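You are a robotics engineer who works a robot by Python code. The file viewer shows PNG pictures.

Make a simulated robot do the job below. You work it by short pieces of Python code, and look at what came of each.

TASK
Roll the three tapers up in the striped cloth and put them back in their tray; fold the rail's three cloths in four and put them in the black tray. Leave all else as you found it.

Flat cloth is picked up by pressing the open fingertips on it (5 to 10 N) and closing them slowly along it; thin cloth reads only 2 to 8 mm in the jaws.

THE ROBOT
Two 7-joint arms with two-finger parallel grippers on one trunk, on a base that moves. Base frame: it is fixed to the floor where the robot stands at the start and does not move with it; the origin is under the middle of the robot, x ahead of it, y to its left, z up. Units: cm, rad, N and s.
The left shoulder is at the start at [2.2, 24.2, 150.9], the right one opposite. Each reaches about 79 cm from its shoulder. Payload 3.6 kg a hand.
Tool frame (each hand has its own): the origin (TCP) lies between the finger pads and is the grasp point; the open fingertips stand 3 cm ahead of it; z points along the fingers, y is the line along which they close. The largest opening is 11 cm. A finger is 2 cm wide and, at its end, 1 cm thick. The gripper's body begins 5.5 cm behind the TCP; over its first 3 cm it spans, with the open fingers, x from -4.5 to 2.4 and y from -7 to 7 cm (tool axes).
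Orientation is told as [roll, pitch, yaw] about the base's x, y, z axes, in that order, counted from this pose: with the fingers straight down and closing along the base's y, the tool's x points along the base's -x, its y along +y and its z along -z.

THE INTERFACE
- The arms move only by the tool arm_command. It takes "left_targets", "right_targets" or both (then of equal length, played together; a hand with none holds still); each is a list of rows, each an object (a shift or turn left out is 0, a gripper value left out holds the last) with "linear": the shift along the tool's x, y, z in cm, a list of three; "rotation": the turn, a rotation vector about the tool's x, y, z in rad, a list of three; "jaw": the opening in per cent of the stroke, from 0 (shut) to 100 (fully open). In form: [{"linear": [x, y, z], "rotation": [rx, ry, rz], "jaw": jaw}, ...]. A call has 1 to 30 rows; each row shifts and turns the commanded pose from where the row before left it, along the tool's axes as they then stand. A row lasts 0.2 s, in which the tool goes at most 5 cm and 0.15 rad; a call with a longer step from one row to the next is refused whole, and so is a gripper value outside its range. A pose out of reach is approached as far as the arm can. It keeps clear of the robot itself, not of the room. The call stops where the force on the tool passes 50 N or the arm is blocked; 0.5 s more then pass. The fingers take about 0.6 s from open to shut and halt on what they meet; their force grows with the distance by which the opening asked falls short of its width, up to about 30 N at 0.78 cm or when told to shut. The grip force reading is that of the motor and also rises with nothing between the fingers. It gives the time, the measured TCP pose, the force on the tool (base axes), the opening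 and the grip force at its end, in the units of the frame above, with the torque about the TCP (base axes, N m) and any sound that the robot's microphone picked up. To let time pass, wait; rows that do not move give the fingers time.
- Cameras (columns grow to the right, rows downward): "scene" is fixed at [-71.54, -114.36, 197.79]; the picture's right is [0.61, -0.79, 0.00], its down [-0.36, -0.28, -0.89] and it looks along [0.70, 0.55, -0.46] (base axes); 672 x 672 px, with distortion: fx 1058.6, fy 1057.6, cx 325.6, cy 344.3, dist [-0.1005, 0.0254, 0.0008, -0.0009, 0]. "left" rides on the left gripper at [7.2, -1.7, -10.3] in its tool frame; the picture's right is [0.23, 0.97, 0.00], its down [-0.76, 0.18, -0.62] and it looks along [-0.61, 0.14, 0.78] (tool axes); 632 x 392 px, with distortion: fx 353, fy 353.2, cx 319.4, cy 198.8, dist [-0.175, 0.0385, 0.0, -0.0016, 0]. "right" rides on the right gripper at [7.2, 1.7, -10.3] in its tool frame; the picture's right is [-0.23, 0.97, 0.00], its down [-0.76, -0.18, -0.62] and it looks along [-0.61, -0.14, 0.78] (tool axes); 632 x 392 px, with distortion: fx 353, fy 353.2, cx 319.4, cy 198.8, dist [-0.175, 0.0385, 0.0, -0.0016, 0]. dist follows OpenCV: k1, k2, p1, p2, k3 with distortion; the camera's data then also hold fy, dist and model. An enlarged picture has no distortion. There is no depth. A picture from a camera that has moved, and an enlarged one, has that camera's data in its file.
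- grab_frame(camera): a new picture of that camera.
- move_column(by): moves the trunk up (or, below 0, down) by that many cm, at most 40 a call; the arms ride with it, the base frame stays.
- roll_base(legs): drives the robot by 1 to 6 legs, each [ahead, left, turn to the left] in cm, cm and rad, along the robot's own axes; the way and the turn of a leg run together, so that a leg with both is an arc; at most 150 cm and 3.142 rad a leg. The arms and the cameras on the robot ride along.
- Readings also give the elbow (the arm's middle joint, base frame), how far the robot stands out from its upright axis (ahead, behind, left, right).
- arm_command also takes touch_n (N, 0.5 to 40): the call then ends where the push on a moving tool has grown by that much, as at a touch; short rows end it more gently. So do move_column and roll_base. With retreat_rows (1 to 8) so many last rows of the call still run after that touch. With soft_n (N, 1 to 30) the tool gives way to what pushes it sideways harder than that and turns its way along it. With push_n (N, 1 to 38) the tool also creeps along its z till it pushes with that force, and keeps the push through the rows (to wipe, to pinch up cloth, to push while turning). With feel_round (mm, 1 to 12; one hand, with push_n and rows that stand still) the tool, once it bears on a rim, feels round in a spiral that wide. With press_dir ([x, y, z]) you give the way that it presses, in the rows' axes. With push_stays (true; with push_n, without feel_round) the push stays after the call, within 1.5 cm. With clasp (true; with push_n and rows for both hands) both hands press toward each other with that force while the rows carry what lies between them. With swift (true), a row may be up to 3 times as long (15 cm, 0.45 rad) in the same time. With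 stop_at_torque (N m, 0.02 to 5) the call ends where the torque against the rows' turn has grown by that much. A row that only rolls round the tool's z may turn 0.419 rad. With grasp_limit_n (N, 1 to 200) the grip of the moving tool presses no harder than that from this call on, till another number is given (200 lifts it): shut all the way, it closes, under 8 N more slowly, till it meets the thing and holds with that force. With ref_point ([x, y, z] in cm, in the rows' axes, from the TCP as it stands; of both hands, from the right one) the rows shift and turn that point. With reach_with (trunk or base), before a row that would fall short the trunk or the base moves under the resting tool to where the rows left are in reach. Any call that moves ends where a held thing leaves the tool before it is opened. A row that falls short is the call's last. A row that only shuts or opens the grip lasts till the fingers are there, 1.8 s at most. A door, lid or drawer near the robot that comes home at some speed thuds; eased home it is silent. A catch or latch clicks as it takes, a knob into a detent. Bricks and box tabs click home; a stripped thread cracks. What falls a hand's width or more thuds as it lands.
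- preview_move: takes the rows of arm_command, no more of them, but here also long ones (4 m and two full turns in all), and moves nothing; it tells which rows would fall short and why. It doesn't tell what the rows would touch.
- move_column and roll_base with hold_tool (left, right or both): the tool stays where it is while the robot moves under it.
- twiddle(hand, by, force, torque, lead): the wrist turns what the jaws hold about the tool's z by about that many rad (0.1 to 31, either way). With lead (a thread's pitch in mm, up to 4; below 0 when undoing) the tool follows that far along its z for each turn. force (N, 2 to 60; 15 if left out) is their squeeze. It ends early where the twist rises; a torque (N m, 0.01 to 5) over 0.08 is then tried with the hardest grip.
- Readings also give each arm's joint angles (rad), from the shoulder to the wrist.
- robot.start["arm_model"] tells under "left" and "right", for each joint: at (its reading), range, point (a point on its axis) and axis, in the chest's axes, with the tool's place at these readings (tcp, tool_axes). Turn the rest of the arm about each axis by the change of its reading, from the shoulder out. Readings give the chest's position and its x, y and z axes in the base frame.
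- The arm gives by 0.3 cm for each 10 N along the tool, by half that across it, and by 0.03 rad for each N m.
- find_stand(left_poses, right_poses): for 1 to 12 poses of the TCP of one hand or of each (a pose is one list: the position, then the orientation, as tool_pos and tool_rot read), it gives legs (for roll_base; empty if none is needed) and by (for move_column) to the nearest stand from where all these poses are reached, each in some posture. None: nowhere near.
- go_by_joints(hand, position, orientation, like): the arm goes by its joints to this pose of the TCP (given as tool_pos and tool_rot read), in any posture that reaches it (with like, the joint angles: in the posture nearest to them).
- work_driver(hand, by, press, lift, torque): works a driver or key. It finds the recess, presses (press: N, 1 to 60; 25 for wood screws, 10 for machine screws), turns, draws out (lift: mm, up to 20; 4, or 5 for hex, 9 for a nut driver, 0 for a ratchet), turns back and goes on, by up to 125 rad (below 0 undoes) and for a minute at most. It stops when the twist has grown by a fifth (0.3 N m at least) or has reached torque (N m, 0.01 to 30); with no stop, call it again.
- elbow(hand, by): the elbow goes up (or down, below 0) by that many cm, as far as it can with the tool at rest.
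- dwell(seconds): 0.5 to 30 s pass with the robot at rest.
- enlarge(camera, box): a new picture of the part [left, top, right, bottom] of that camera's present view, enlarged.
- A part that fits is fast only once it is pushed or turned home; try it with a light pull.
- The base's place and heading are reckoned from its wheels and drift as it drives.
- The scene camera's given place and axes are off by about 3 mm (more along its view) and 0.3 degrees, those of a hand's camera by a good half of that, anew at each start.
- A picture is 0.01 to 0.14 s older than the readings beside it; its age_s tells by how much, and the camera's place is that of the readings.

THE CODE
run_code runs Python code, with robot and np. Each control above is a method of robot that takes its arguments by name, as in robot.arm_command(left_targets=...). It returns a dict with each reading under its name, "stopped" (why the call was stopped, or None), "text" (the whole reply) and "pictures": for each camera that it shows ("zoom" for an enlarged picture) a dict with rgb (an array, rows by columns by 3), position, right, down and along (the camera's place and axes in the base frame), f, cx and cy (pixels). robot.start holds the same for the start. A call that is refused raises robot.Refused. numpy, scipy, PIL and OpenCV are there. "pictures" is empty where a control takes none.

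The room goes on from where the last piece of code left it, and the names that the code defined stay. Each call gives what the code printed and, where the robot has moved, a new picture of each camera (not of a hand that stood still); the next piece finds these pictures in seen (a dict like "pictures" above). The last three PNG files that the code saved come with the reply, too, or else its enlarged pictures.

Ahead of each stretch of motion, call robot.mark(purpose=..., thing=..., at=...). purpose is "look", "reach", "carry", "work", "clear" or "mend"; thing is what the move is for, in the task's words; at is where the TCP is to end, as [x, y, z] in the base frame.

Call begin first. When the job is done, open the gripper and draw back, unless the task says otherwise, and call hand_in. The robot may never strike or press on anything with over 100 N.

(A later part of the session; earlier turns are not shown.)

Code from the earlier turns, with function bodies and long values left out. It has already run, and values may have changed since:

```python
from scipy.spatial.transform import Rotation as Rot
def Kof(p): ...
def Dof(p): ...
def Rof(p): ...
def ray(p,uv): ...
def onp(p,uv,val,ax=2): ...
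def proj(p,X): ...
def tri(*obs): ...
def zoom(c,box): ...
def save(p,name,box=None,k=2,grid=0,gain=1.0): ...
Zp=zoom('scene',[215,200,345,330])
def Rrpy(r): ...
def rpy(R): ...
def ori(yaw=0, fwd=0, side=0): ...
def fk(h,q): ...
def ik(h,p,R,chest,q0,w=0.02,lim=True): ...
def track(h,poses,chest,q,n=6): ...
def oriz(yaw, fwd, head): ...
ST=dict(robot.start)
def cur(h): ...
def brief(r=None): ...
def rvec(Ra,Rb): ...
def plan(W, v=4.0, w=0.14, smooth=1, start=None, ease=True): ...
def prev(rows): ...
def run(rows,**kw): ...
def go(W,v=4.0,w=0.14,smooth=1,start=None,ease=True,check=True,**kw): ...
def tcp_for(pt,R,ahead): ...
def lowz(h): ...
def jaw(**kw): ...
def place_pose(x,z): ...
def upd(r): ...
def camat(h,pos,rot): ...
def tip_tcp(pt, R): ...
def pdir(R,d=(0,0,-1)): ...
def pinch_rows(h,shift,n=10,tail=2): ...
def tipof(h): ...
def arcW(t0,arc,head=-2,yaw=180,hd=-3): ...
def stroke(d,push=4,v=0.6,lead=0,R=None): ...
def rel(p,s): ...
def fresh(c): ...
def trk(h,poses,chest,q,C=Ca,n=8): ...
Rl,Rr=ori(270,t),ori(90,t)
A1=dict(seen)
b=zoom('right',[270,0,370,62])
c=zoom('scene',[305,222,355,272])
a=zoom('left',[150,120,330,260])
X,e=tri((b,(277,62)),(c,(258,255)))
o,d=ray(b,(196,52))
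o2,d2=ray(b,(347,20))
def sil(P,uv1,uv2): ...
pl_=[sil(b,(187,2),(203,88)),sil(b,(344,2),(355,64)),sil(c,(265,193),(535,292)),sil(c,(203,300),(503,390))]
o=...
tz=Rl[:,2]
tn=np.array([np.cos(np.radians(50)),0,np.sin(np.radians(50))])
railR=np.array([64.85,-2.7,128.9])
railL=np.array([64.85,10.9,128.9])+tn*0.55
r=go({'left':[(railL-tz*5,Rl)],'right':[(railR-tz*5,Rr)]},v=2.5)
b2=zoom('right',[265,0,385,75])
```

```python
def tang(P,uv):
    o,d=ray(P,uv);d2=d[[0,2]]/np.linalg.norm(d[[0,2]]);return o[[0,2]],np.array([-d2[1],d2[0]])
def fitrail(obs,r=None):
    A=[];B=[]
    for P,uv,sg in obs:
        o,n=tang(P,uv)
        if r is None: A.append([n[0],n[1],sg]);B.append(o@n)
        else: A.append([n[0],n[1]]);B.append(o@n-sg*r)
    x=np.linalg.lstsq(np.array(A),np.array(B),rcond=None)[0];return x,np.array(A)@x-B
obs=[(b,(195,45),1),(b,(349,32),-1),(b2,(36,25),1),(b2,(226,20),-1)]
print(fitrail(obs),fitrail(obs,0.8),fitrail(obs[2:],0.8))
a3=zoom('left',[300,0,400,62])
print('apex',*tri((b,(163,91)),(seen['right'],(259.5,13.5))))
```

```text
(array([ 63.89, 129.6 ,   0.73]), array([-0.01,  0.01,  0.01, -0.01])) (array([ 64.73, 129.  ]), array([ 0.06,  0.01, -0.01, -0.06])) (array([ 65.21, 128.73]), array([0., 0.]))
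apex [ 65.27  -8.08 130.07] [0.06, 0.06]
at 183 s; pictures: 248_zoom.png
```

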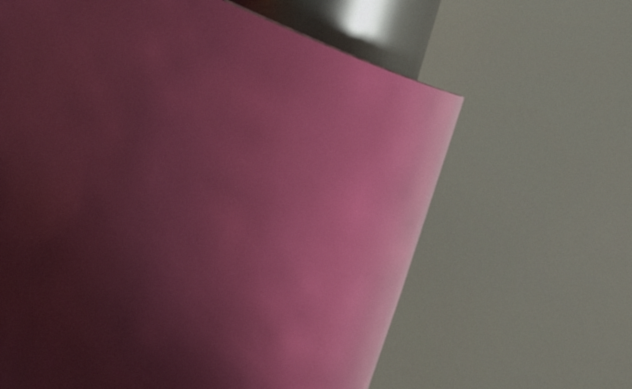

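```python
for P,uv,ref in [(a3,(428,40),railL),(a3,(462,98),railL),(seen['left'],(335,140),railL),(b2,(36,25),railR),(seen['right'],(297,135),railR)]:
    o,n=tang(P,uv);print((o-ref[[0,2]])@n)
print(onp(a3,(462,98),130.2))
```

```text
0.833037578404441
1.1781510868113263
1.0038922671130912
0.8327285782618247
1.2258205664970923
[ 66.04  16.08 130.2 ]
at 183 s; pictures: none, as the robot has not moved
```

```python
r=go({'left':[(railL-tz*1.8,Rl)],'right':[(railR-tz*1.9,Rr)]},v=1.2,touch_n=4);brief(r)
assert r['stopped'] is None
rows=[{'linear':[0,0,0],'jaw':j} for j in (32,24,0,0,0,0,0,0)]
r=upd(robot.arm_command(left_targets=rows,right_targets=rows,grasp_limit_n=8,soft_n=2));brief(r)
```

```text
stopped: None t 184.5
left [63.84, 10.85, 130.5] [0.875, 0.001, -1.571] F [-0.3, -0.3, 0.7] open 4.51 g 0.0 q [2.142, 0.431, -1.52, 1.424, -2.449, 1.667, 2.086] el [33.51, 33.39, 133.7]
right [63.42, -2.76, 130.11] [-0.873, 0.0, 1.576] F [-0.6, 1.1, 0.0] open 4.62 g 0.1 q [2.459, 0.072, -2.051, 1.229, 1.981, -1.255, -0.061] el [30.19, -25.0, 141.4]
stopped: None t 188.2
left [63.75, 10.86, 130.5] [0.871, -0.001, -1.571] F [-1.5, 0.7, 0.6] open 1.85 g 7.4 q [2.142, 0.433, -1.518, 1.426, -2.445, 1.67, 2.087] el [33.51, 33.39, 133.7]
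right [63.5, -2.71, 130.22] [-0.875, -0.003, 1.573] F [0.5, 1.8, 2.4] open 1.85 g 9.0 q [2.457, 0.07, -2.047, 1.222, 1.981, -1.258, -0.059] el [30.19, -24.89, 141.41]
at 188 s; pictures: scene, right, left
```

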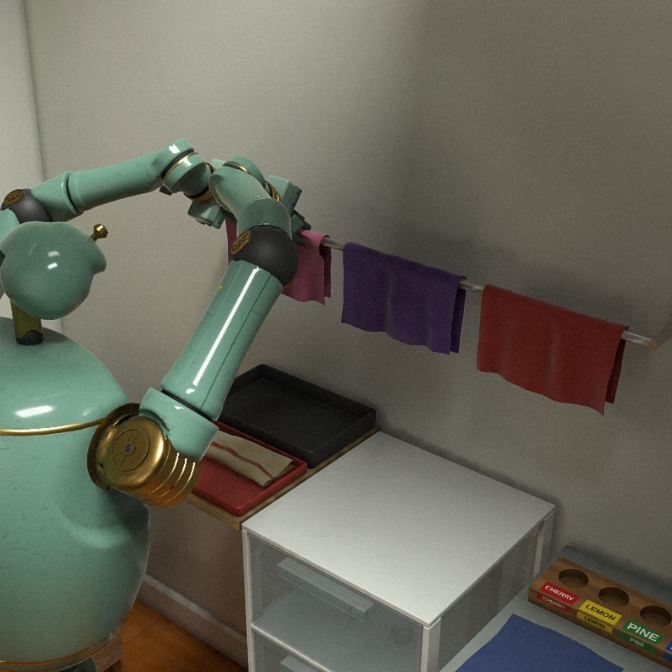

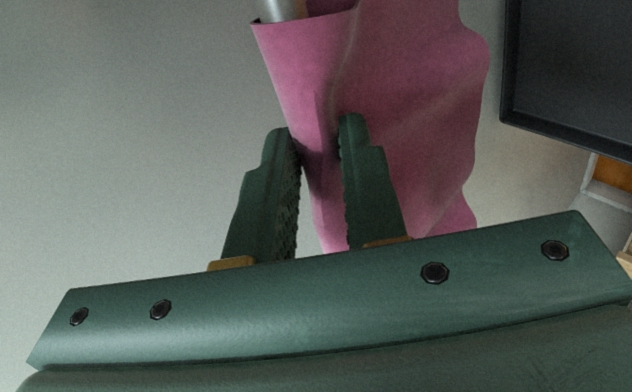

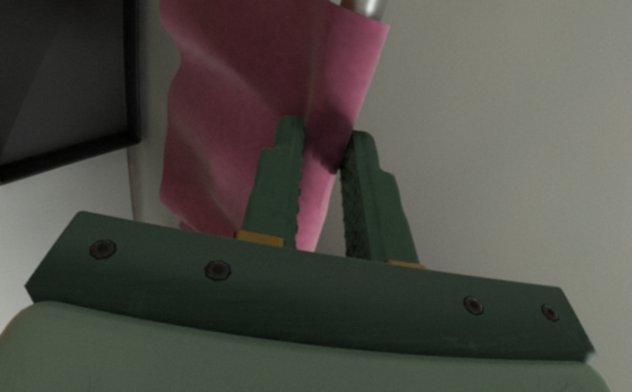

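```python
robot.mark(purpose='carry',thing='pink cloth',at=(railL-tz*4.6).tolist())
rows=[{'linear':[0,0,-0.2]}]*3+[{'linear':[0,0,-0.1]}]*21
r=upd(robot.arm_command(left_targets=rows,right_targets=rows));brief(r)
```

```text
stopped: None t 193.4
left [61.71, 10.88, 132.16] [0.869, -0.002, -1.573] F [-0.2, 0.1, 0.8] open 0.24 g 9.1 q [2.189, 0.454, -1.511, 1.48, -2.429, 1.724, 2.086] el [32.69, 34.1, 134.8]
right [61.42, -2.71, 131.91] [-0.873, -0.002, 1.578] F [-0.4, 1.3, -0.3] open 0.24 g 9.1 q [2.51, 0.094, -2.025, 1.283, 2.014, -1.3, -0.031] el [29.11, -25.7, 142.7]
at 193 s; pictures: scene, right, left
```

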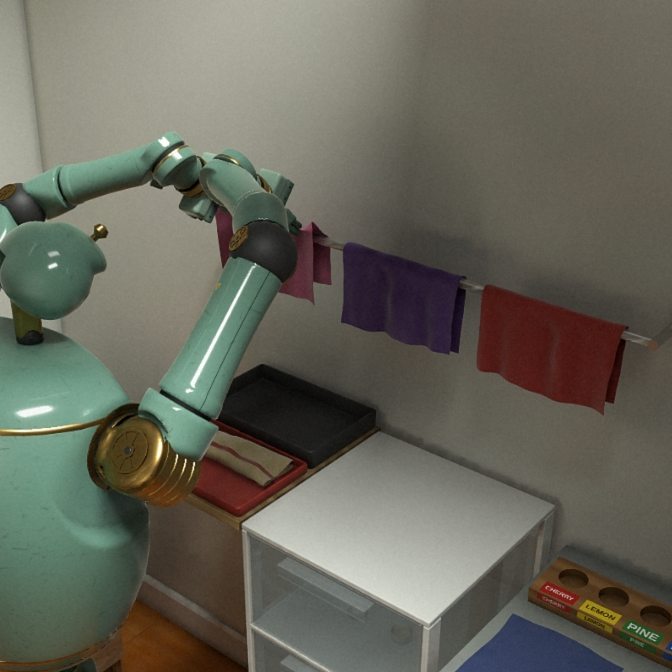

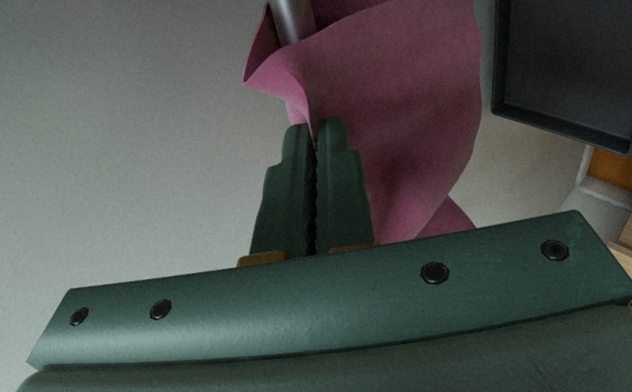

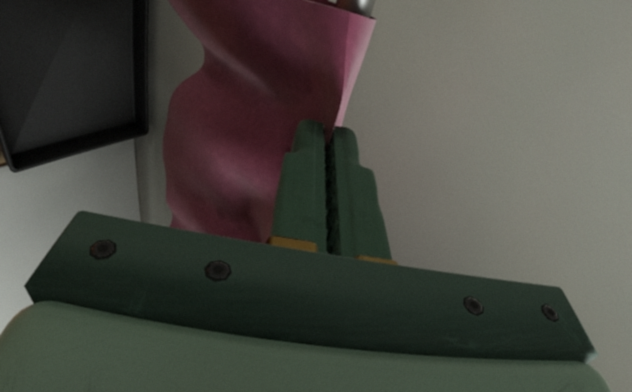

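```python
pl,_=cur('left');pr,_=cur('right')
def both(pts,yl,yr):
    # pts: (x,z,tilt,opening,speed) of the fingertips' middle
    W={'left':[],'right':[]}
    for x,z,t,o,v in pts:
        for h,yaw,y,dz in(('left',270,yl,0),('right',90,yr,0)):
            R=ori(yaw,t);W[h].append((np.array([x,y,z+dz])-R[:,2]*3,R,o,v))
    return W
W=both([(61,133.5,50,0,1.2),(55,135.5,48,0,2),(51,132,44,0,2.5),(52,112,30,0,3.5)],pl[1],pr[1])
print(prev(plan(W)))
r=go(W,grasp_limit_n=20);brief(r)
```

```text
every row is in reach
stopped: None t 197.3
left [50.52, 10.9, 114.61] [0.527, -0.003, -1.572] F [-0.8, 0.2, 0.4] open 0.24 g 18.3 q [1.972, 0.618, -1.552, 1.991, -2.405, 1.866, 2.358] el [33.03, 38.7, 128.3]
right [50.51, -2.75, 114.58] [-0.527, -0.002, 1.567] F [-0.5, 0.5, 0.0] open 0.24 g 17.6 q [2.365, 0.202, -1.998, 1.784, 2.011, -1.358, 0.353] el [31.7, -28.98, 139.1]
at 197 s; pictures: scene, right, left
```

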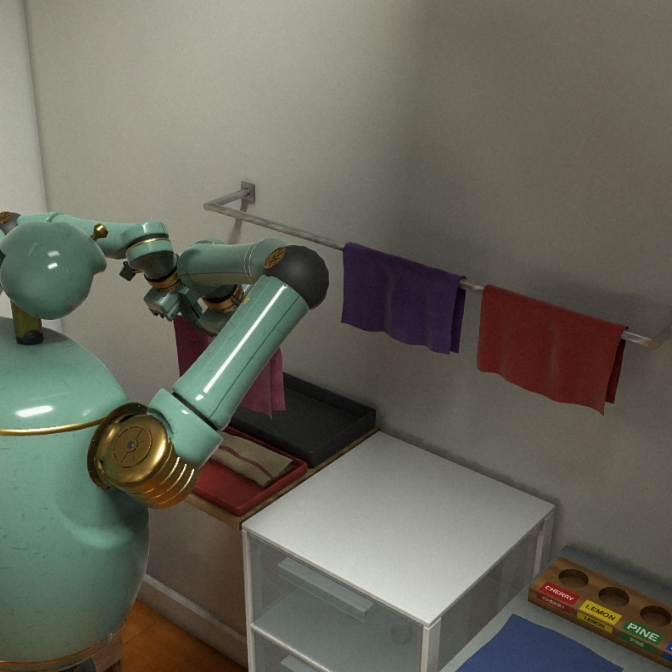

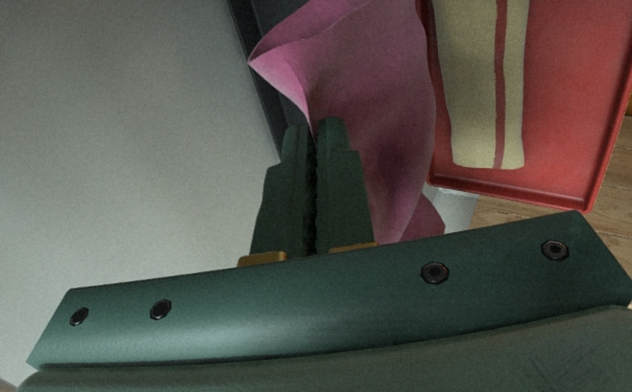

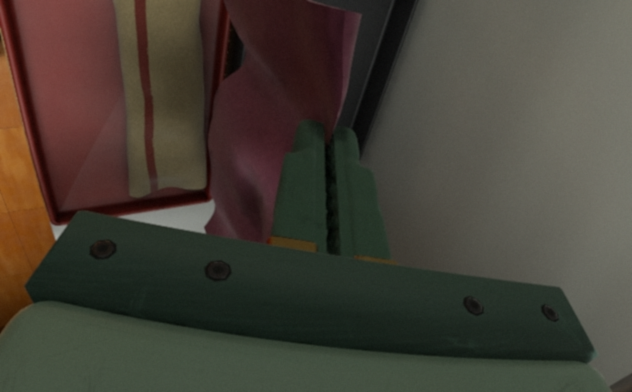

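```python
c=zoom('scene',[160,290,310,440]);save(c,'c.png',k=1.2,gain=1.8,grid=50)
print(onp(c,(497,573),-8,1),onp(c,(562,535),-8,1))
robot.mark(purpose='carry',thing='pink cloth',at=[46,-22,91.5])
r=upd(robot.roll_base(legs=[[0,-29.5,0.007]]));brief(r);print(ST['robot x, y, heading'])
```

```text
[ 49.51  -8.   100.63] [ 53.53  -8.   100.5 ]
stopped: None t 202.3
left [50.3, -17.32, 114.6] [0.527, -0.003, -1.562] F [-0.3, -0.2, 0.2] open 0.24 g 18.3 q [1.972, 0.616, -1.552, 1.99, -2.405, 1.866, 2.358] el [32.4, 10.2, 128.32]
right [50.41, -30.99, 114.63] [-0.527, -0.002, 1.58] F [-0.2, 0.5, -0.1] open 0.24 g 17.5 q [2.365, 0.202, -1.998, 1.784, 2.012, -1.36, 0.353] el [31.9, -57.49, 139.2]
[-0.17, -29.94, 0.002]
at 202 s; pictures: scene, right, left, c.png
```

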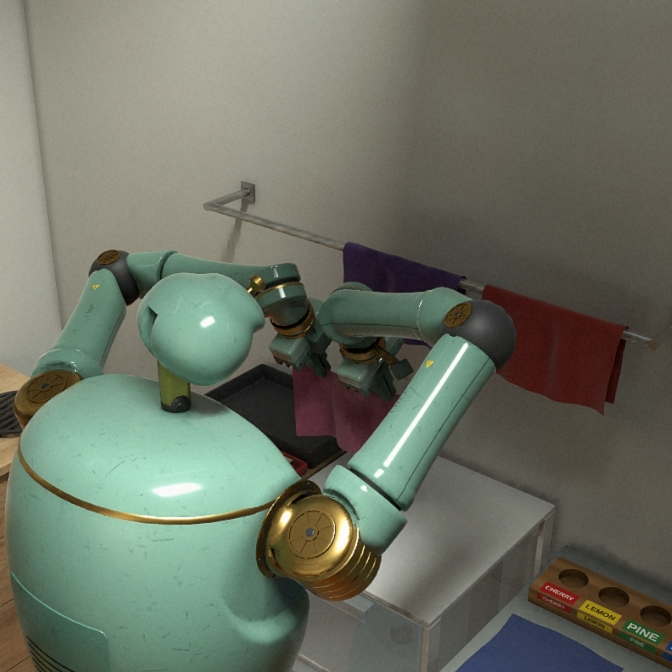

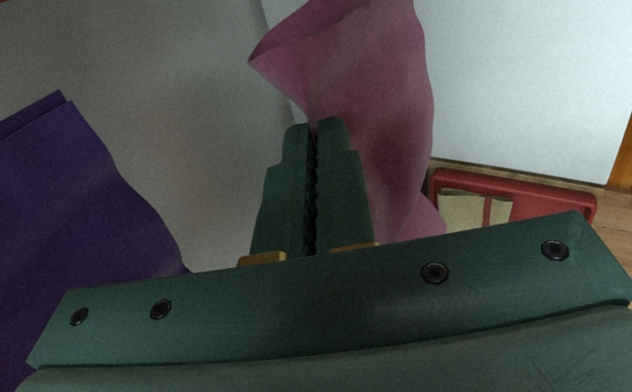

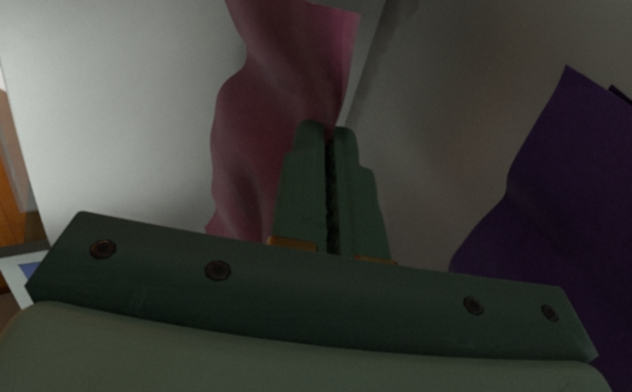

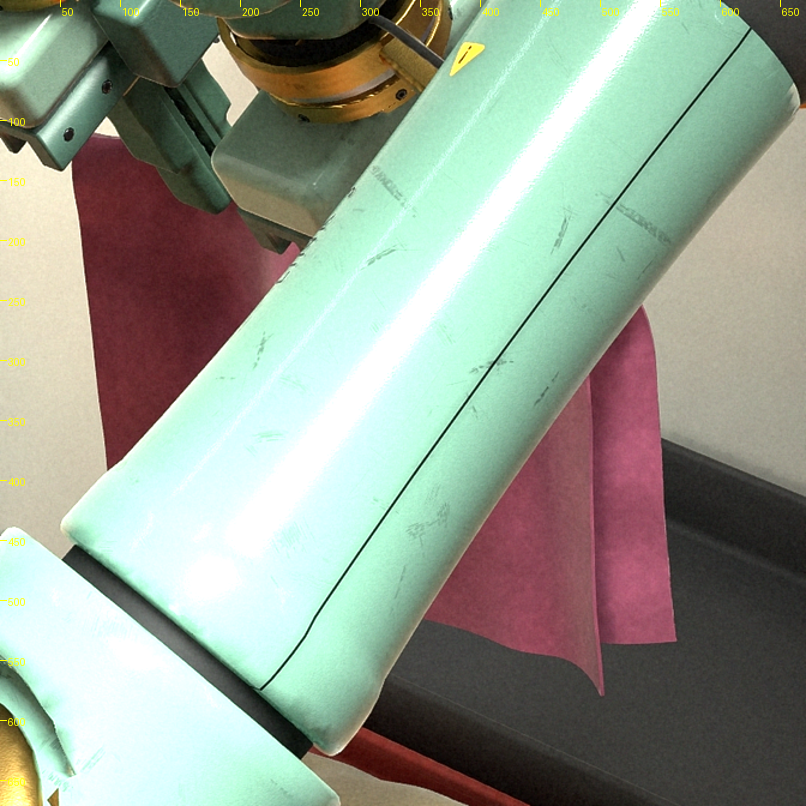

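```python
LAY=[(59,103.5,33,None,3),(59.3,101,33,None,1.5),(57,98.8,34,None,1.5),(52.5,95.2,35,None,1.5),(48,91.6,37,None,1.5),(44,89.2,38,None,1.2)]
W=both(LAY,-22.2,-35.85)
print(prev(plan(W)))
r=go(W);brief(r)
```

```text
left hand would fall short: row 17, 18, 19, 20 (row 17: joint 5, 7 at its end (1 is at the shoulder); short by 1.5 cm and 0.017 rad; another posture of the arm reaches the last pose; with reach_with the robot looks for a place from which the rows are in reach)
Traceback (most recent call last):
  File "code76", line 5, in <module>
    r=go(W);brief(r)
  File "code8", line 70, in go
    if 'fall short' in t and 'no row' not in t.lower(): raise RuntimeError(t)
                                                        ^^^^^^^^^^^^^^^^^^^^^
RuntimeError: left hand would fall short: row 17, 18, 19, 20 (row 17: joint 5, 7 at its end (1 is at the shoulder); short by 1.5 cm and 0.017 rad; another posture of the arm reaches the last pose; with reach_with the robot looks for a place from which the rows are in reach)
at 203 s; pictures: scene
```

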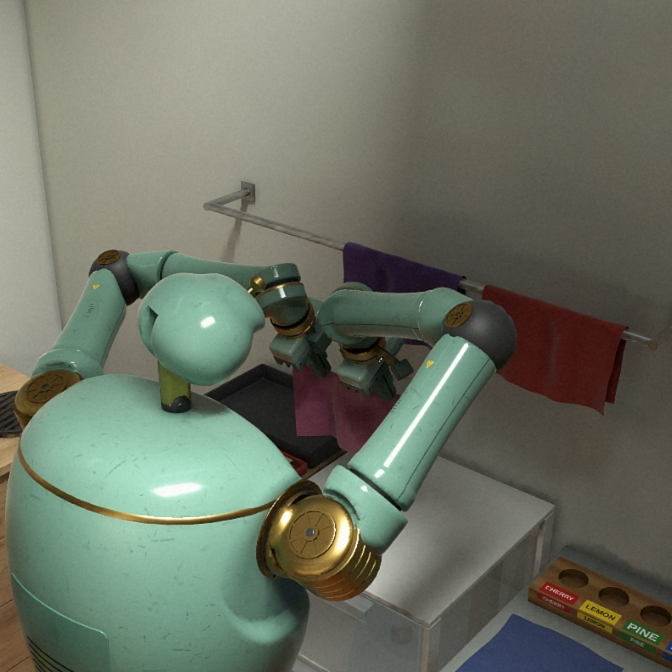

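```python
def both2(pts,yc,half=6.82,head=0,piv=52):
    W={'left':[],'right':[]}
    for pt in pts:
        x,z,t,o,v=pt[:5];hd=pt[5] if len(pt)>5 else head
        H=Rot.from_euler('z',hd,degrees=True).as_matrix();H0=Rot.from_euler('z',head,degrees=True).as_matrix()
        cpt=np.array([piv,yc,0])+H0@np.array([x-piv,0,z])
        for h,yaw,sg in(('left',270,1),('right',90,-1)):
            R=H@ori(yaw,t);W[h].append((cpt+H@np.array([0,sg*half,0])-R[:,2]*3,R,o,v))
    return W
def laypts(xe,te,t0=33):
    return [(xe+14.5,103.5,t0,None,3),(xe+14.8,101,t0,None,1.5),(xe+12.6,98.8,t0,None,1.5),(xe+8.4,95.2,(t0+te)/2,None,1.5),(xe+4,91.6,te,None,1.5),(xe,89.2,te,None,1.2),(xe-2.5,91,te,None,1.2)]
for xe,te,hd,yc in [(44,25,0,-29),(47,30,0,-29),(45,35,-10,-30),(45,35,-15,-31),(45,30,-10,-29),(46,35,0,-34)]:
    print(xe,te,hd,yc,prev(plan(both2(laypts(xe,te),yc,head=hd)))[:230])
```

```text
44 25 0 -29 every row is in reach
47 30 0 -29 every row is in reach
45 35 -10 -30 left hand would fall short: row 21 (row 21: joint 5, 7 at its end (1 is at the shoulder); short by 0.9 cm and 0.0 rad; another posture of the arm reaches the last pose; with reach_with the robot looks for a place from which the ro
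45 35 -15 -31 every row is in reach
45 30 -10 -29 every row is in reach
46 35 0 -34 left hand would fall short: row 20, 22 (row 20: joint 5, 7 at its end (1 is at the shoulder); short by 0.7 cm and 0.0 rad; another posture of the arm reaches the last pose; with reach_with the robot looks for a place from which th
at 203 s; pictures: scene
```

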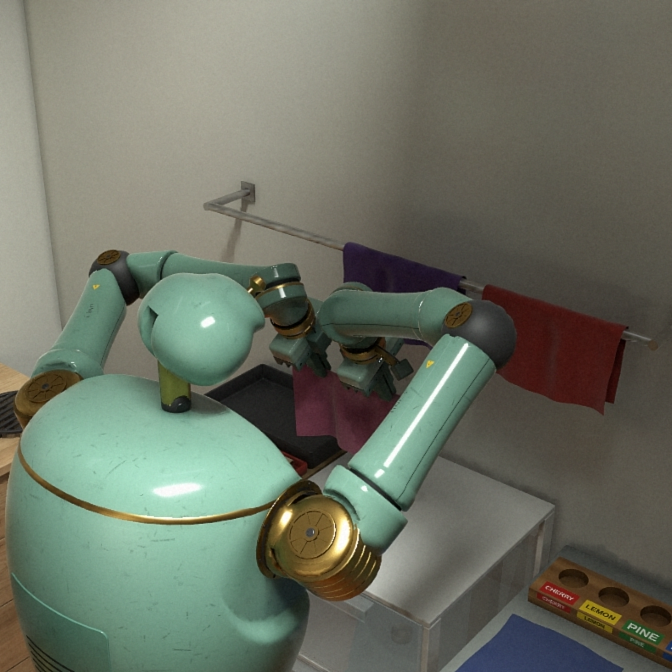

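```python
r=go(both2(laypts(45.2,27)[:-1],-29));brief(r)
```

```text
stopped: None t 207.7
left [43.91, -22.25, 91.94] [0.475, 0.002, -1.573] F [-0.5, 0.3, 0.2] open 0.24 g 18.2 q [1.538, 0.461, -1.822, 2.086, -2.866, 1.723, 2.791] el [35.09, 5.88, 115.49]
right [43.85, -35.83, 91.84] [-0.468, 0.0, 1.571] F [-0.5, 0.6, 0.0] open 0.24 g 18.3 q [1.943, 0.225, -2.251, 2.061, 1.326, -1.272, 0.857] el [37.21, -58.61, 126.6]
at 208 s; pictures: scene, right, left
```

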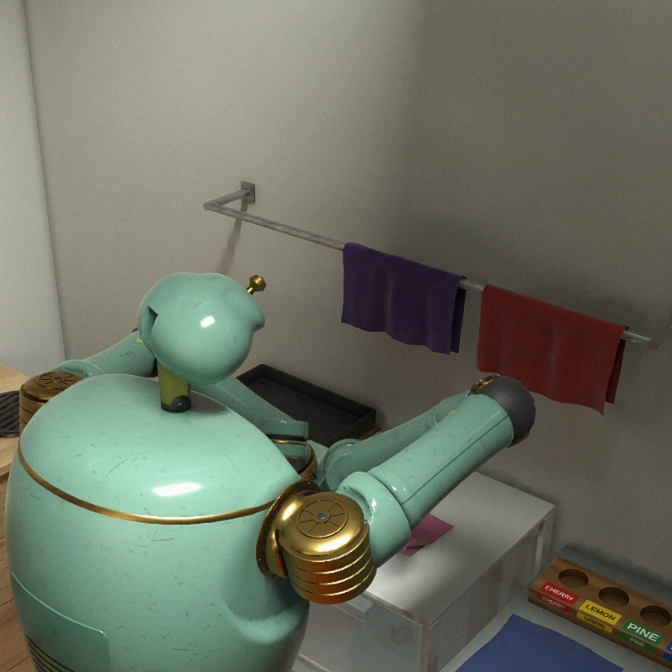

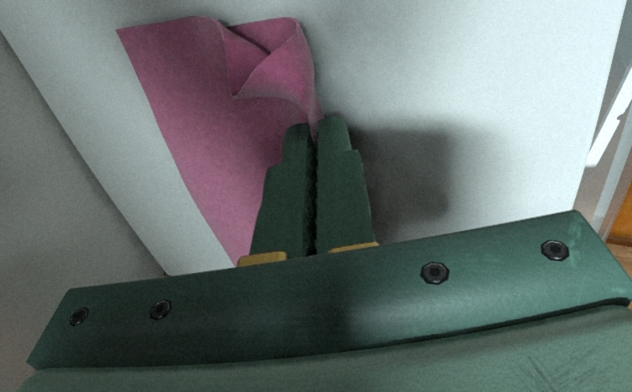

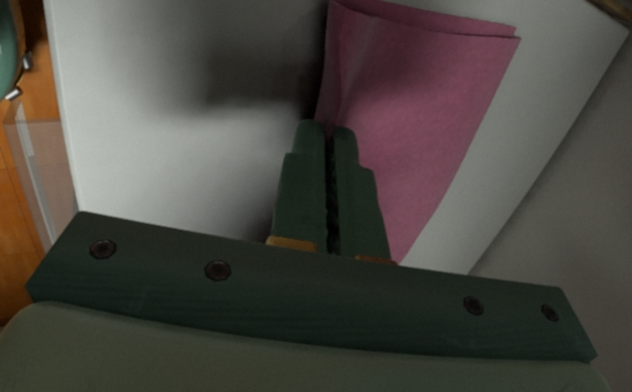

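```python
b=zoom('right',[100,0,380,175]);c=zoom('scene',[390,500,470,580]);a=zoom('left',[290,0,570,175])
```

```text
at 208 s; pictures: 275_zoom.png, 276_zoom.png, 277_zoom.png
```

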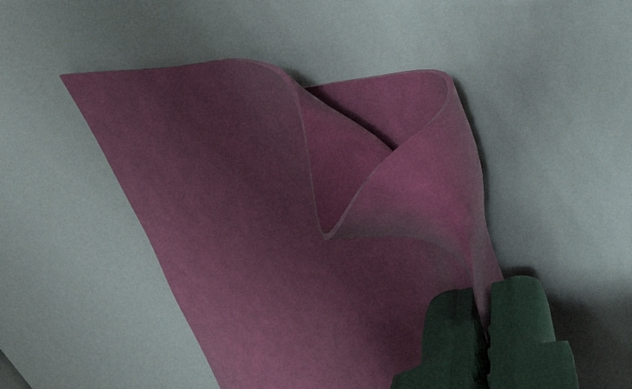

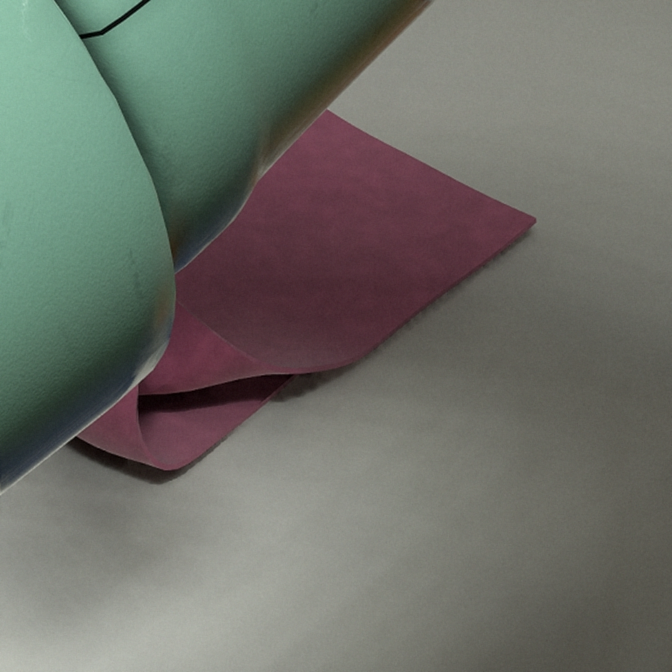

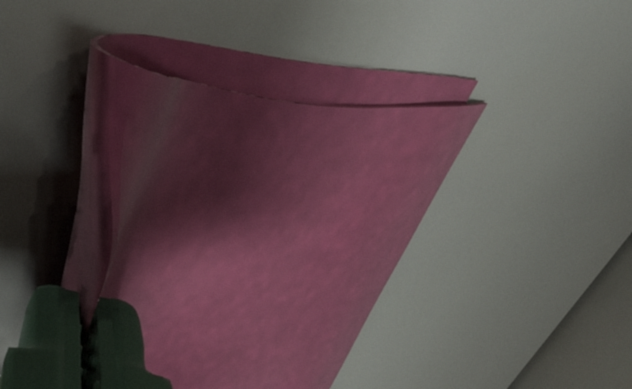

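```python
robot.mark(purpose='clear',thing='pink cloth',at=[42,-22,96])
W=both2([(44.6,89.5,26,1.6,0.3),(43.4,90.0,24,3.0,0.6),(42.6,91.5,22,3.0,1.2),(42.8,95,20,3.0,2)],-29)
r=go(W,ease=False);brief(r)
```

```text
stopped: None t 210.3
left [41.68, -22.11, 97.8] [0.347, -0.002, -1.571] F [-0.1, 0.1, 0.0] open 3.04 g 0.1 q [1.635, 0.49, -1.691, 2.159, -2.625, 1.833, 2.691] el [35.08, 6.69, 118.8]
right [41.75, -35.82, 97.81] [-0.358, 0.002, 1.571] F [-0.2, 0.3, -0.2] open 3.04 g 0.0 q [2.103, 0.278, -2.162, 2.138, 1.625, -1.255, 0.705] el [35.61, -59.99, 131.5]
at 210 s; pictures: scene, right, left
```

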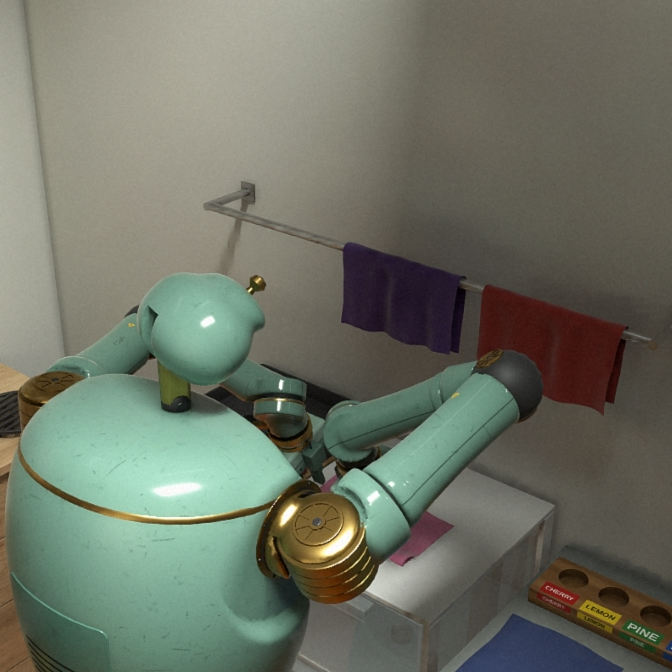

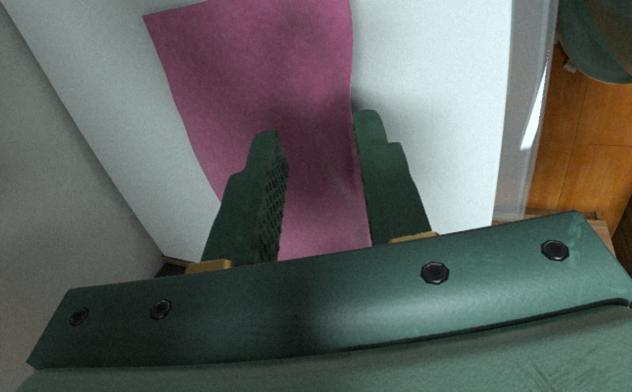

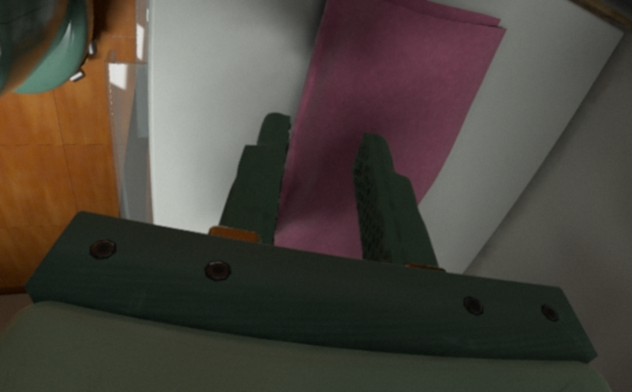

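```python
PL,PR=seen['left'],seen['right']
print('L far corner top',onp(PL,(505,29),88),'bottom',onp(PL,(500,19),87.8),'L ridge',onp(PL,(327,2),88.5),onp(PL,(295,140),88.5),onp(PL,(278,240),88.5),'far',onp(PL,(420,205),88))
print('R far corner',onp(PR,(143,16),88.2),'side',onp(PR,(208,1),88.2),'ridge',onp(PR,(349,2),88.7),onp(PR,(353,100),88.7),'far',onp(PR,(215,197),88.2))
```

```text
L far corner top [ 58.26 -16.48  88.  ] bottom [ 57.57 -15.96  87.8 ] L ridge [ 44.39 -17.54  88.5 ] [ 44.36 -26.08  88.5 ] [ 44.75 -35.47  88.5 ] far [ 58.37 -33.09  88.  ]
R far corner [ 56.85 -42.02  88.2 ] side [ 51.13 -41.69  88.2 ] ridge [ 42.37 -40.08  88.7 ] [ 43.21 -34.64  88.7 ] far [ 58.33 -25.85  88.2 ]
at 210 s; pictures: none, as the robot has not moved
```

```python
RM=oriz(180,20,-1);mL=tip_tcp((50.4,-29.1,87.75),RM)
RPK=ori(90,20,33);pk=np.array([50,-52,107.])
W={'left':[((45,-23,99),ori(235,20),5),(mL+[0,0,4],RM,8),(mL+[0,0,1],RM,8,2)],'right':[((45,-44,102),ori(90,20,14),4),(pk-[0.3,-0.5,0.3],RPK,4.6),(pk,RPK,4.6)]}
robot.mark(purpose='reach',thing='pink cloth',at=mL.tolist())
r=go(W,v=3);brief(r)
Z=[{'linear':[0,0,0]}]*5
r=upd(robot.arm_command(left_targets=Z,push_n=8,press_dir=pdir(RM)));brief(r);print(ST['left_torque'],lowz('left'))
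```

```text
stopped: None t 213.6
left [50.38, -29.09, 91.89] [0.002, 0.349, 3.127] F [-0.4, 0.3, -0.1] open 8.01 g 0.0 q [1.721, 0.169, -1.958, 1.628, -2.335, 1.374, 1.19] el [37.61, -2.77, 120.61]
right [50.08, -52.12, 106.88] [-0.344, -0.578, 1.567] F [0.8, 0.9, -1.8] open 4.65 g 0.1 q [2.07, 1.126, -1.991, 1.988, 2.061, -0.909, -0.463] el [22.09, -80.89, 125.6]
stopped: None t 214.8
left [50.38, -29.12, 90.91] [0.0, 0.352, 3.129] F [-0.8, 1.1, 8.1] open 8.01 g 0.3 q [1.7, 0.162, -1.967, 1.613, -2.354, 1.361, 1.201] el [37.59, -2.99, 119.92]
right [50.0, -52.1, 106.88] [-0.346, -0.578, 1.567] F [1.0, 1.1, -1.5] open 4.65 g 0.0 q [2.07, 1.126, -1.993, 1.988, 2.059, -0.909, -0.463] el [22.09, -80.89, 125.6]
[0.15, 0.01, 0.03] 87.74916901733214
at 215 s; pictures: scene, right, left
```

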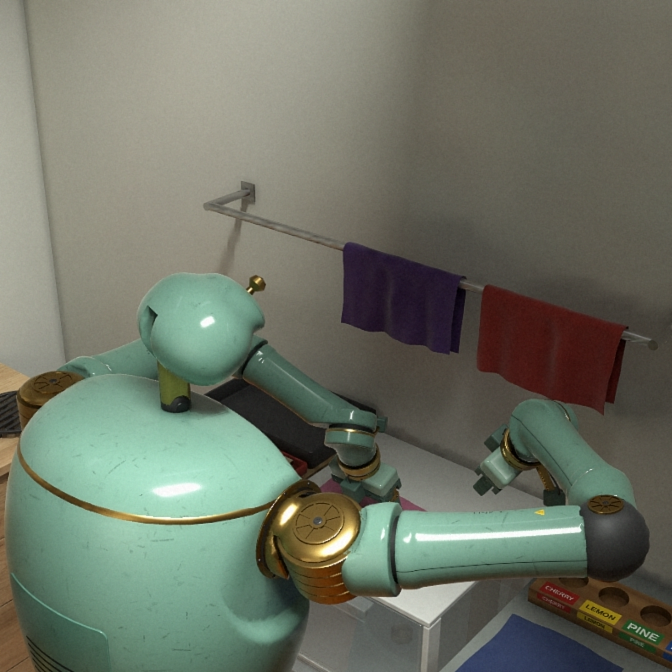

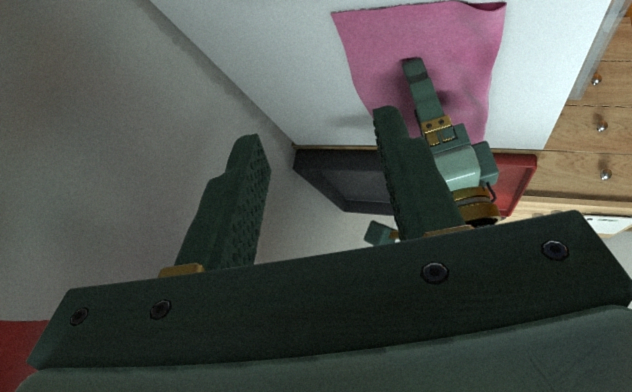

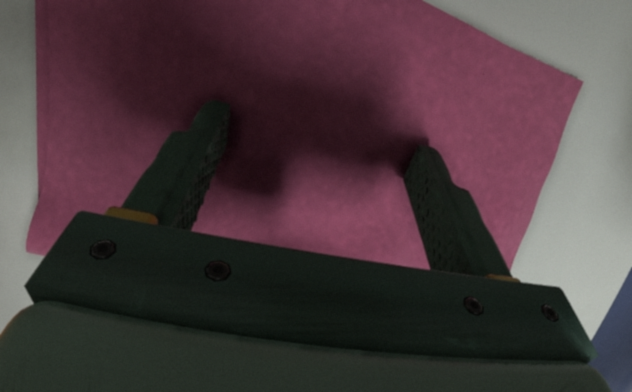

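```python
robot.mark(purpose='work',thing='pink cloth',at=mL.tolist())
r=upd(robot.arm_command(left_targets=pinch_rows('left',[0,0,0],n=16,tail=3),push_n=8,press_dir=pdir(RM),grasp_limit_n=18));brief(r)
b=zoom('right',[300,0,560,165]);save(Image_:=dict(rgb=b['rgb'][::-1,::-1]),'b.png',k=1.3,gain=1.3)
```

```text
stopped: None t 221.8
left [50.36, -29.14, 90.91] [0.0, 0.354, 3.127] F [-0.2, 1.1, 8.3] open 0.35 g 17.0 q [1.7, 0.162, -1.967, 1.614, -2.358, 1.363, 1.203] el [37.59, -2.99, 119.92]
right [50.0, -52.1, 106.88] [-0.346, -0.578, 1.567] F [1.0, 1.0, -1.5] open 4.65 g 0.0 q [2.07, 1.126, -1.993, 1.988, 2.059, -0.909, -0.463] el [22.09, -80.89, 125.6]
at 222 s; pictures: scene, left, b.png
```

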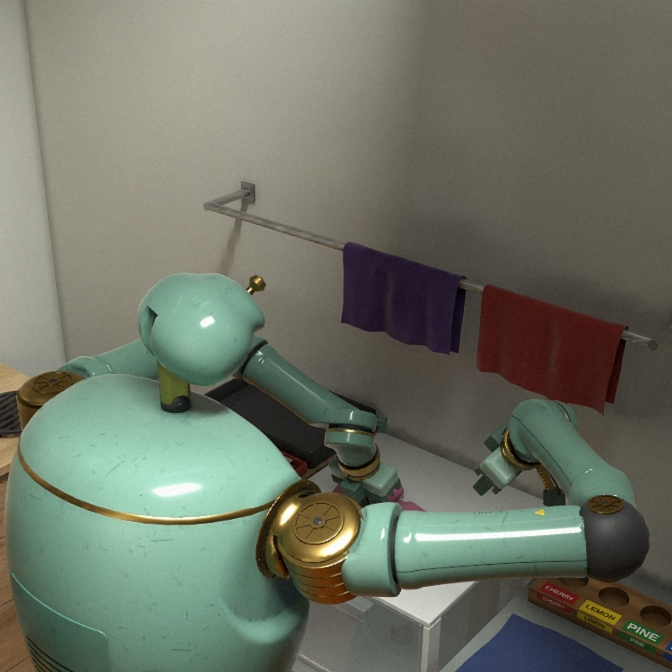

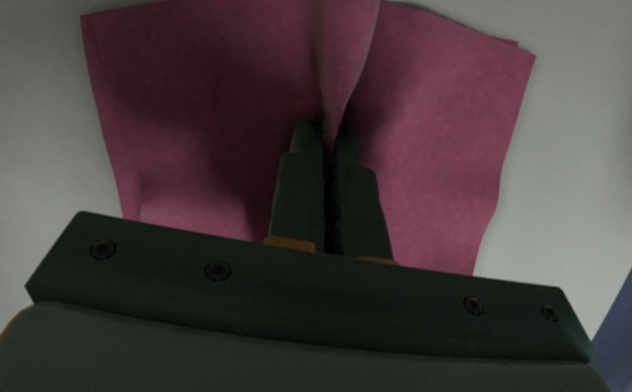

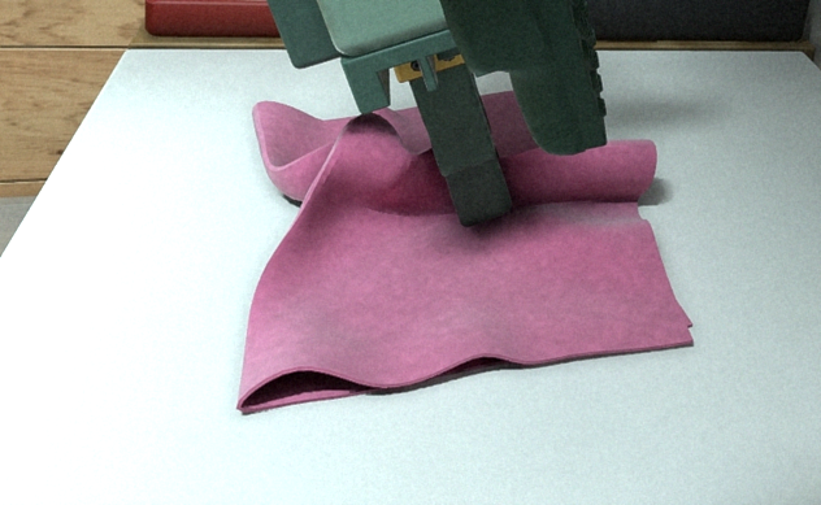

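```python
p,R=cur('left')
robot.mark(purpose='carry',thing='pink cloth',at=[64,8,92])
r=go({'left':[(p+[0,0,3],RM,None,1),(p+[0,0,13],RM,None,2)]});brief(r)
b=zoom('right',[300,20,560,230]);save(dict(rgb=b['rgb'][::-1,::-1]),'b.png',k=1.3,gain=1.3)
c=zoom('scene',[300,410,440,550])
```

```text
stopped: None t 224.1
left [50.4, -29.22, 103.58] [0.0, 0.338, 3.128] F [0.1, -0.4, -0.5] open 0.35 g 16.5 q [1.941, 0.208, -1.838, 1.684, -2.152, 1.536, 1.038] el [36.8, -1.7, 127.59]
right [50.05, -52.13, 106.85] [-0.344, -0.577, 1.567] F [1.2, 1.3, -1.6] open 4.65 g 0.1 q [2.07, 1.126, -1.993, 1.988, 2.059, -0.909, -0.461] el [22.09, -80.89, 125.6]
at 225 s; pictures: scene, left, b.png
```

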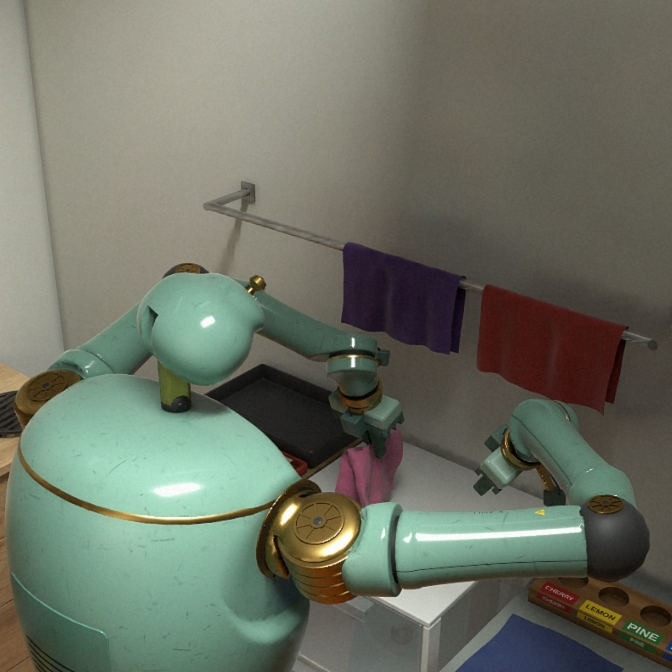

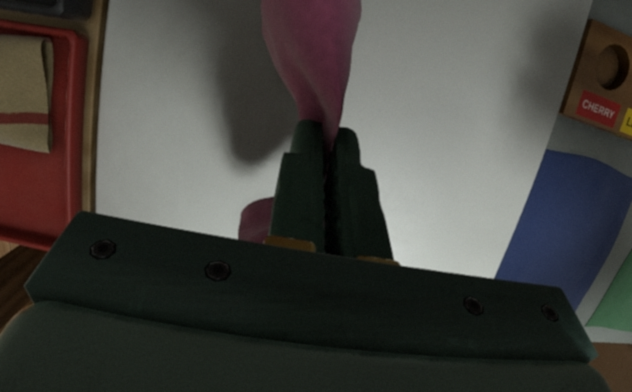

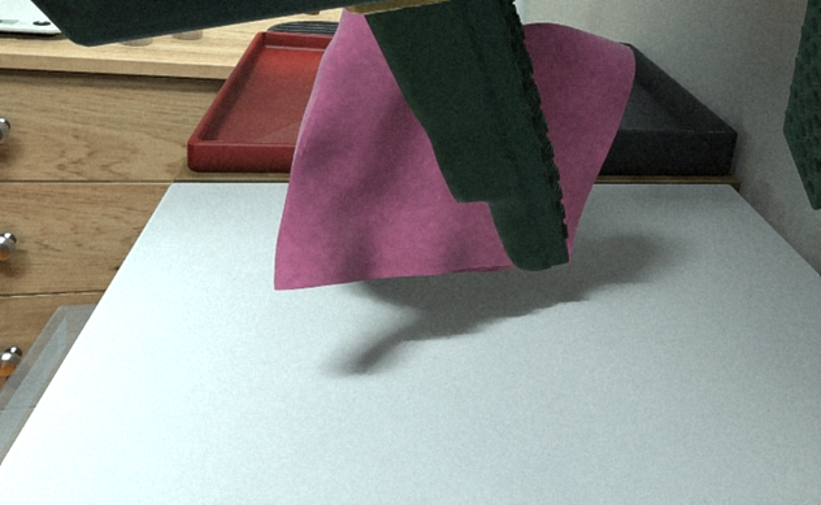

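```python
c=zoom('scene',[315,410,425,520]);save(c,'c.png',k=1.2,gain=1.6,grid=50)
print(onp(b,(632-275/1.3,389-289/1.3),-31.5,1),onp(b,(632-565/1.3,389-264/1.3),-29.5,1),onp(b,(632-634/1.3,389-55/1.3),-29.2,1))
```

```text
[ 42.01 -31.5   91.47] [ 55.17 -29.5   90.58] [ 57.46 -29.2  101.97]
at 226 s; pictures: c.png
```

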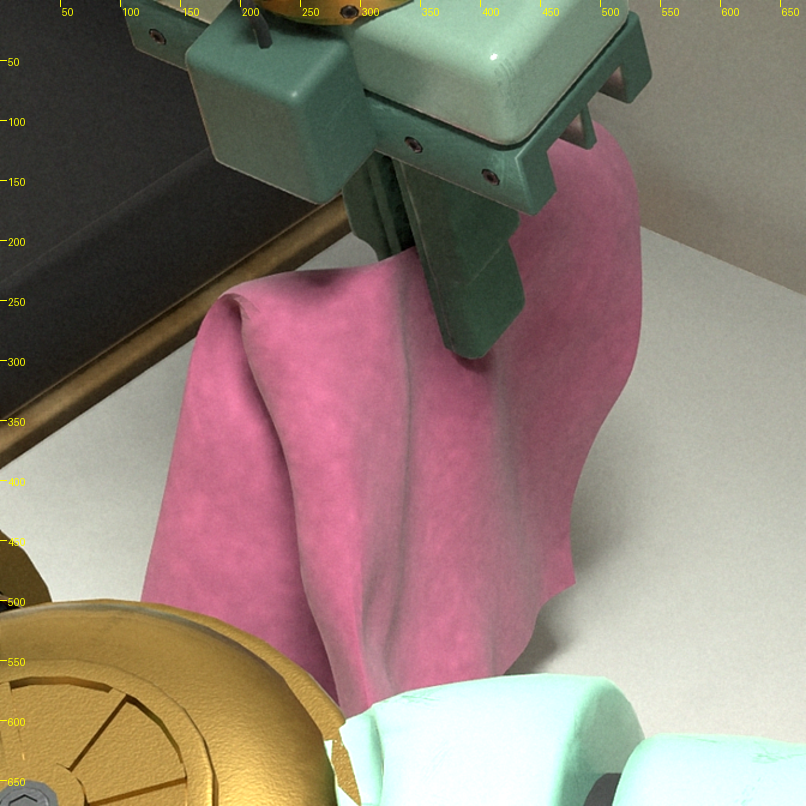

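```python
fl=lambda u,v:(632-u/1.3,389-v/1.3)
print('black far-right',onp(b,fl(736,131),91.8),'unit far-left',onp(b,fl(731,185),87.7),'unit near-left',onp(b,fl(174,183),87.7))
PL=seen['left'];print('red far-right',onp(PL,(86,33),90.3),'unit left edge',onp(PL,(99,150),87.7))
def tipsW(pts,yaw=180):
    W=[]
    for x,y,z,f,sd,o,v in pts:
        R=ori(yaw,f,sd);W.append((np.array([x,y,z])-R[:,2]*3,R,o,v))
    return W
CAR=[(53,-20,102.5,20,0,None,2.5),(55,-2,102.5,20,8,None,3),(63,10,102.3,20,16,None,2.5),(66.8,12.5,101.5,20,20,None,1.5)]
LD=[(66.8,12.8,99,20,22,None,1.2),(66.8,11.5,96.3,20,26,None,1.2),(66.8,9,92.8,20,30,None,1.2),(66.8,6.2,89.9,20,32,None,1.0)]
print(prev(plan({'left':tipsW(CAR+LD)})))
```

```text
black far-right [ 73.3  -12.74  91.8 ] unit far-left [ 72.89 -14.23  87.7 ] unit near-left [ 34.59 -12.16  87.7 ]
red far-right [ 54.49 -12.78  90.3 ] unit left edge [ 45.49 -12.88  87.7 ]
every row is in reach
at 226 s; pictures: scene
```

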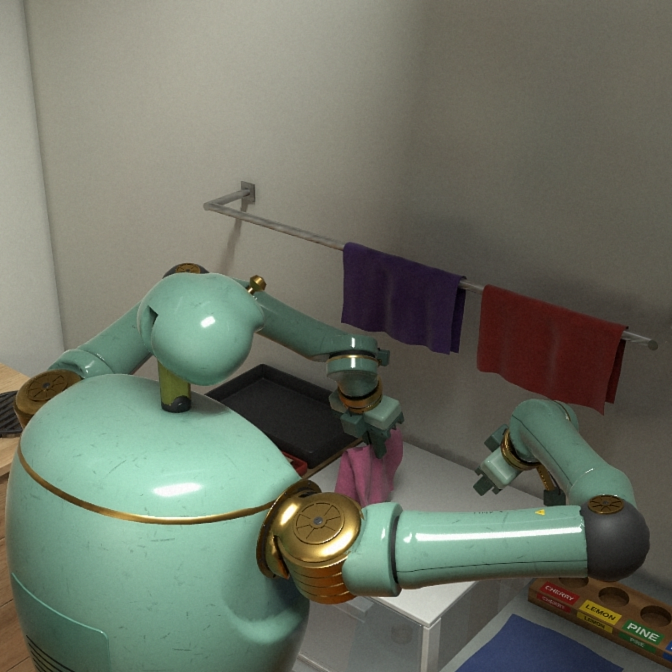

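```python
r=go({'left':tipsW(CAR)},smooth=2);brief(r)
c=zoom('scene',[190,290,390,490]);save(c,'c.png',k=1.2,gain=1.6,grid=50)
```

```text
stopped: None t 230.5
left [65.83, 11.54, 104.24] [-0.373, 0.33, 3.012] F [-0.1, -0.6, 0.0] open 0.35 g 16.6 q [1.962, 0.682, -2.096, 1.121, -2.086, 1.361, 0.042] el [31.6, 12.21, 126.31]
right [50.05, -52.08, 106.88] [-0.344, -0.577, 1.567] F [0.5, 1.4, -1.3] open 4.65 g 0.1 q [2.068, 1.126, -1.993, 1.988, 2.058, -0.908, -0.463] el [22.09, -80.89, 125.6]
at 231 s; pictures: scene, left, c.png
```

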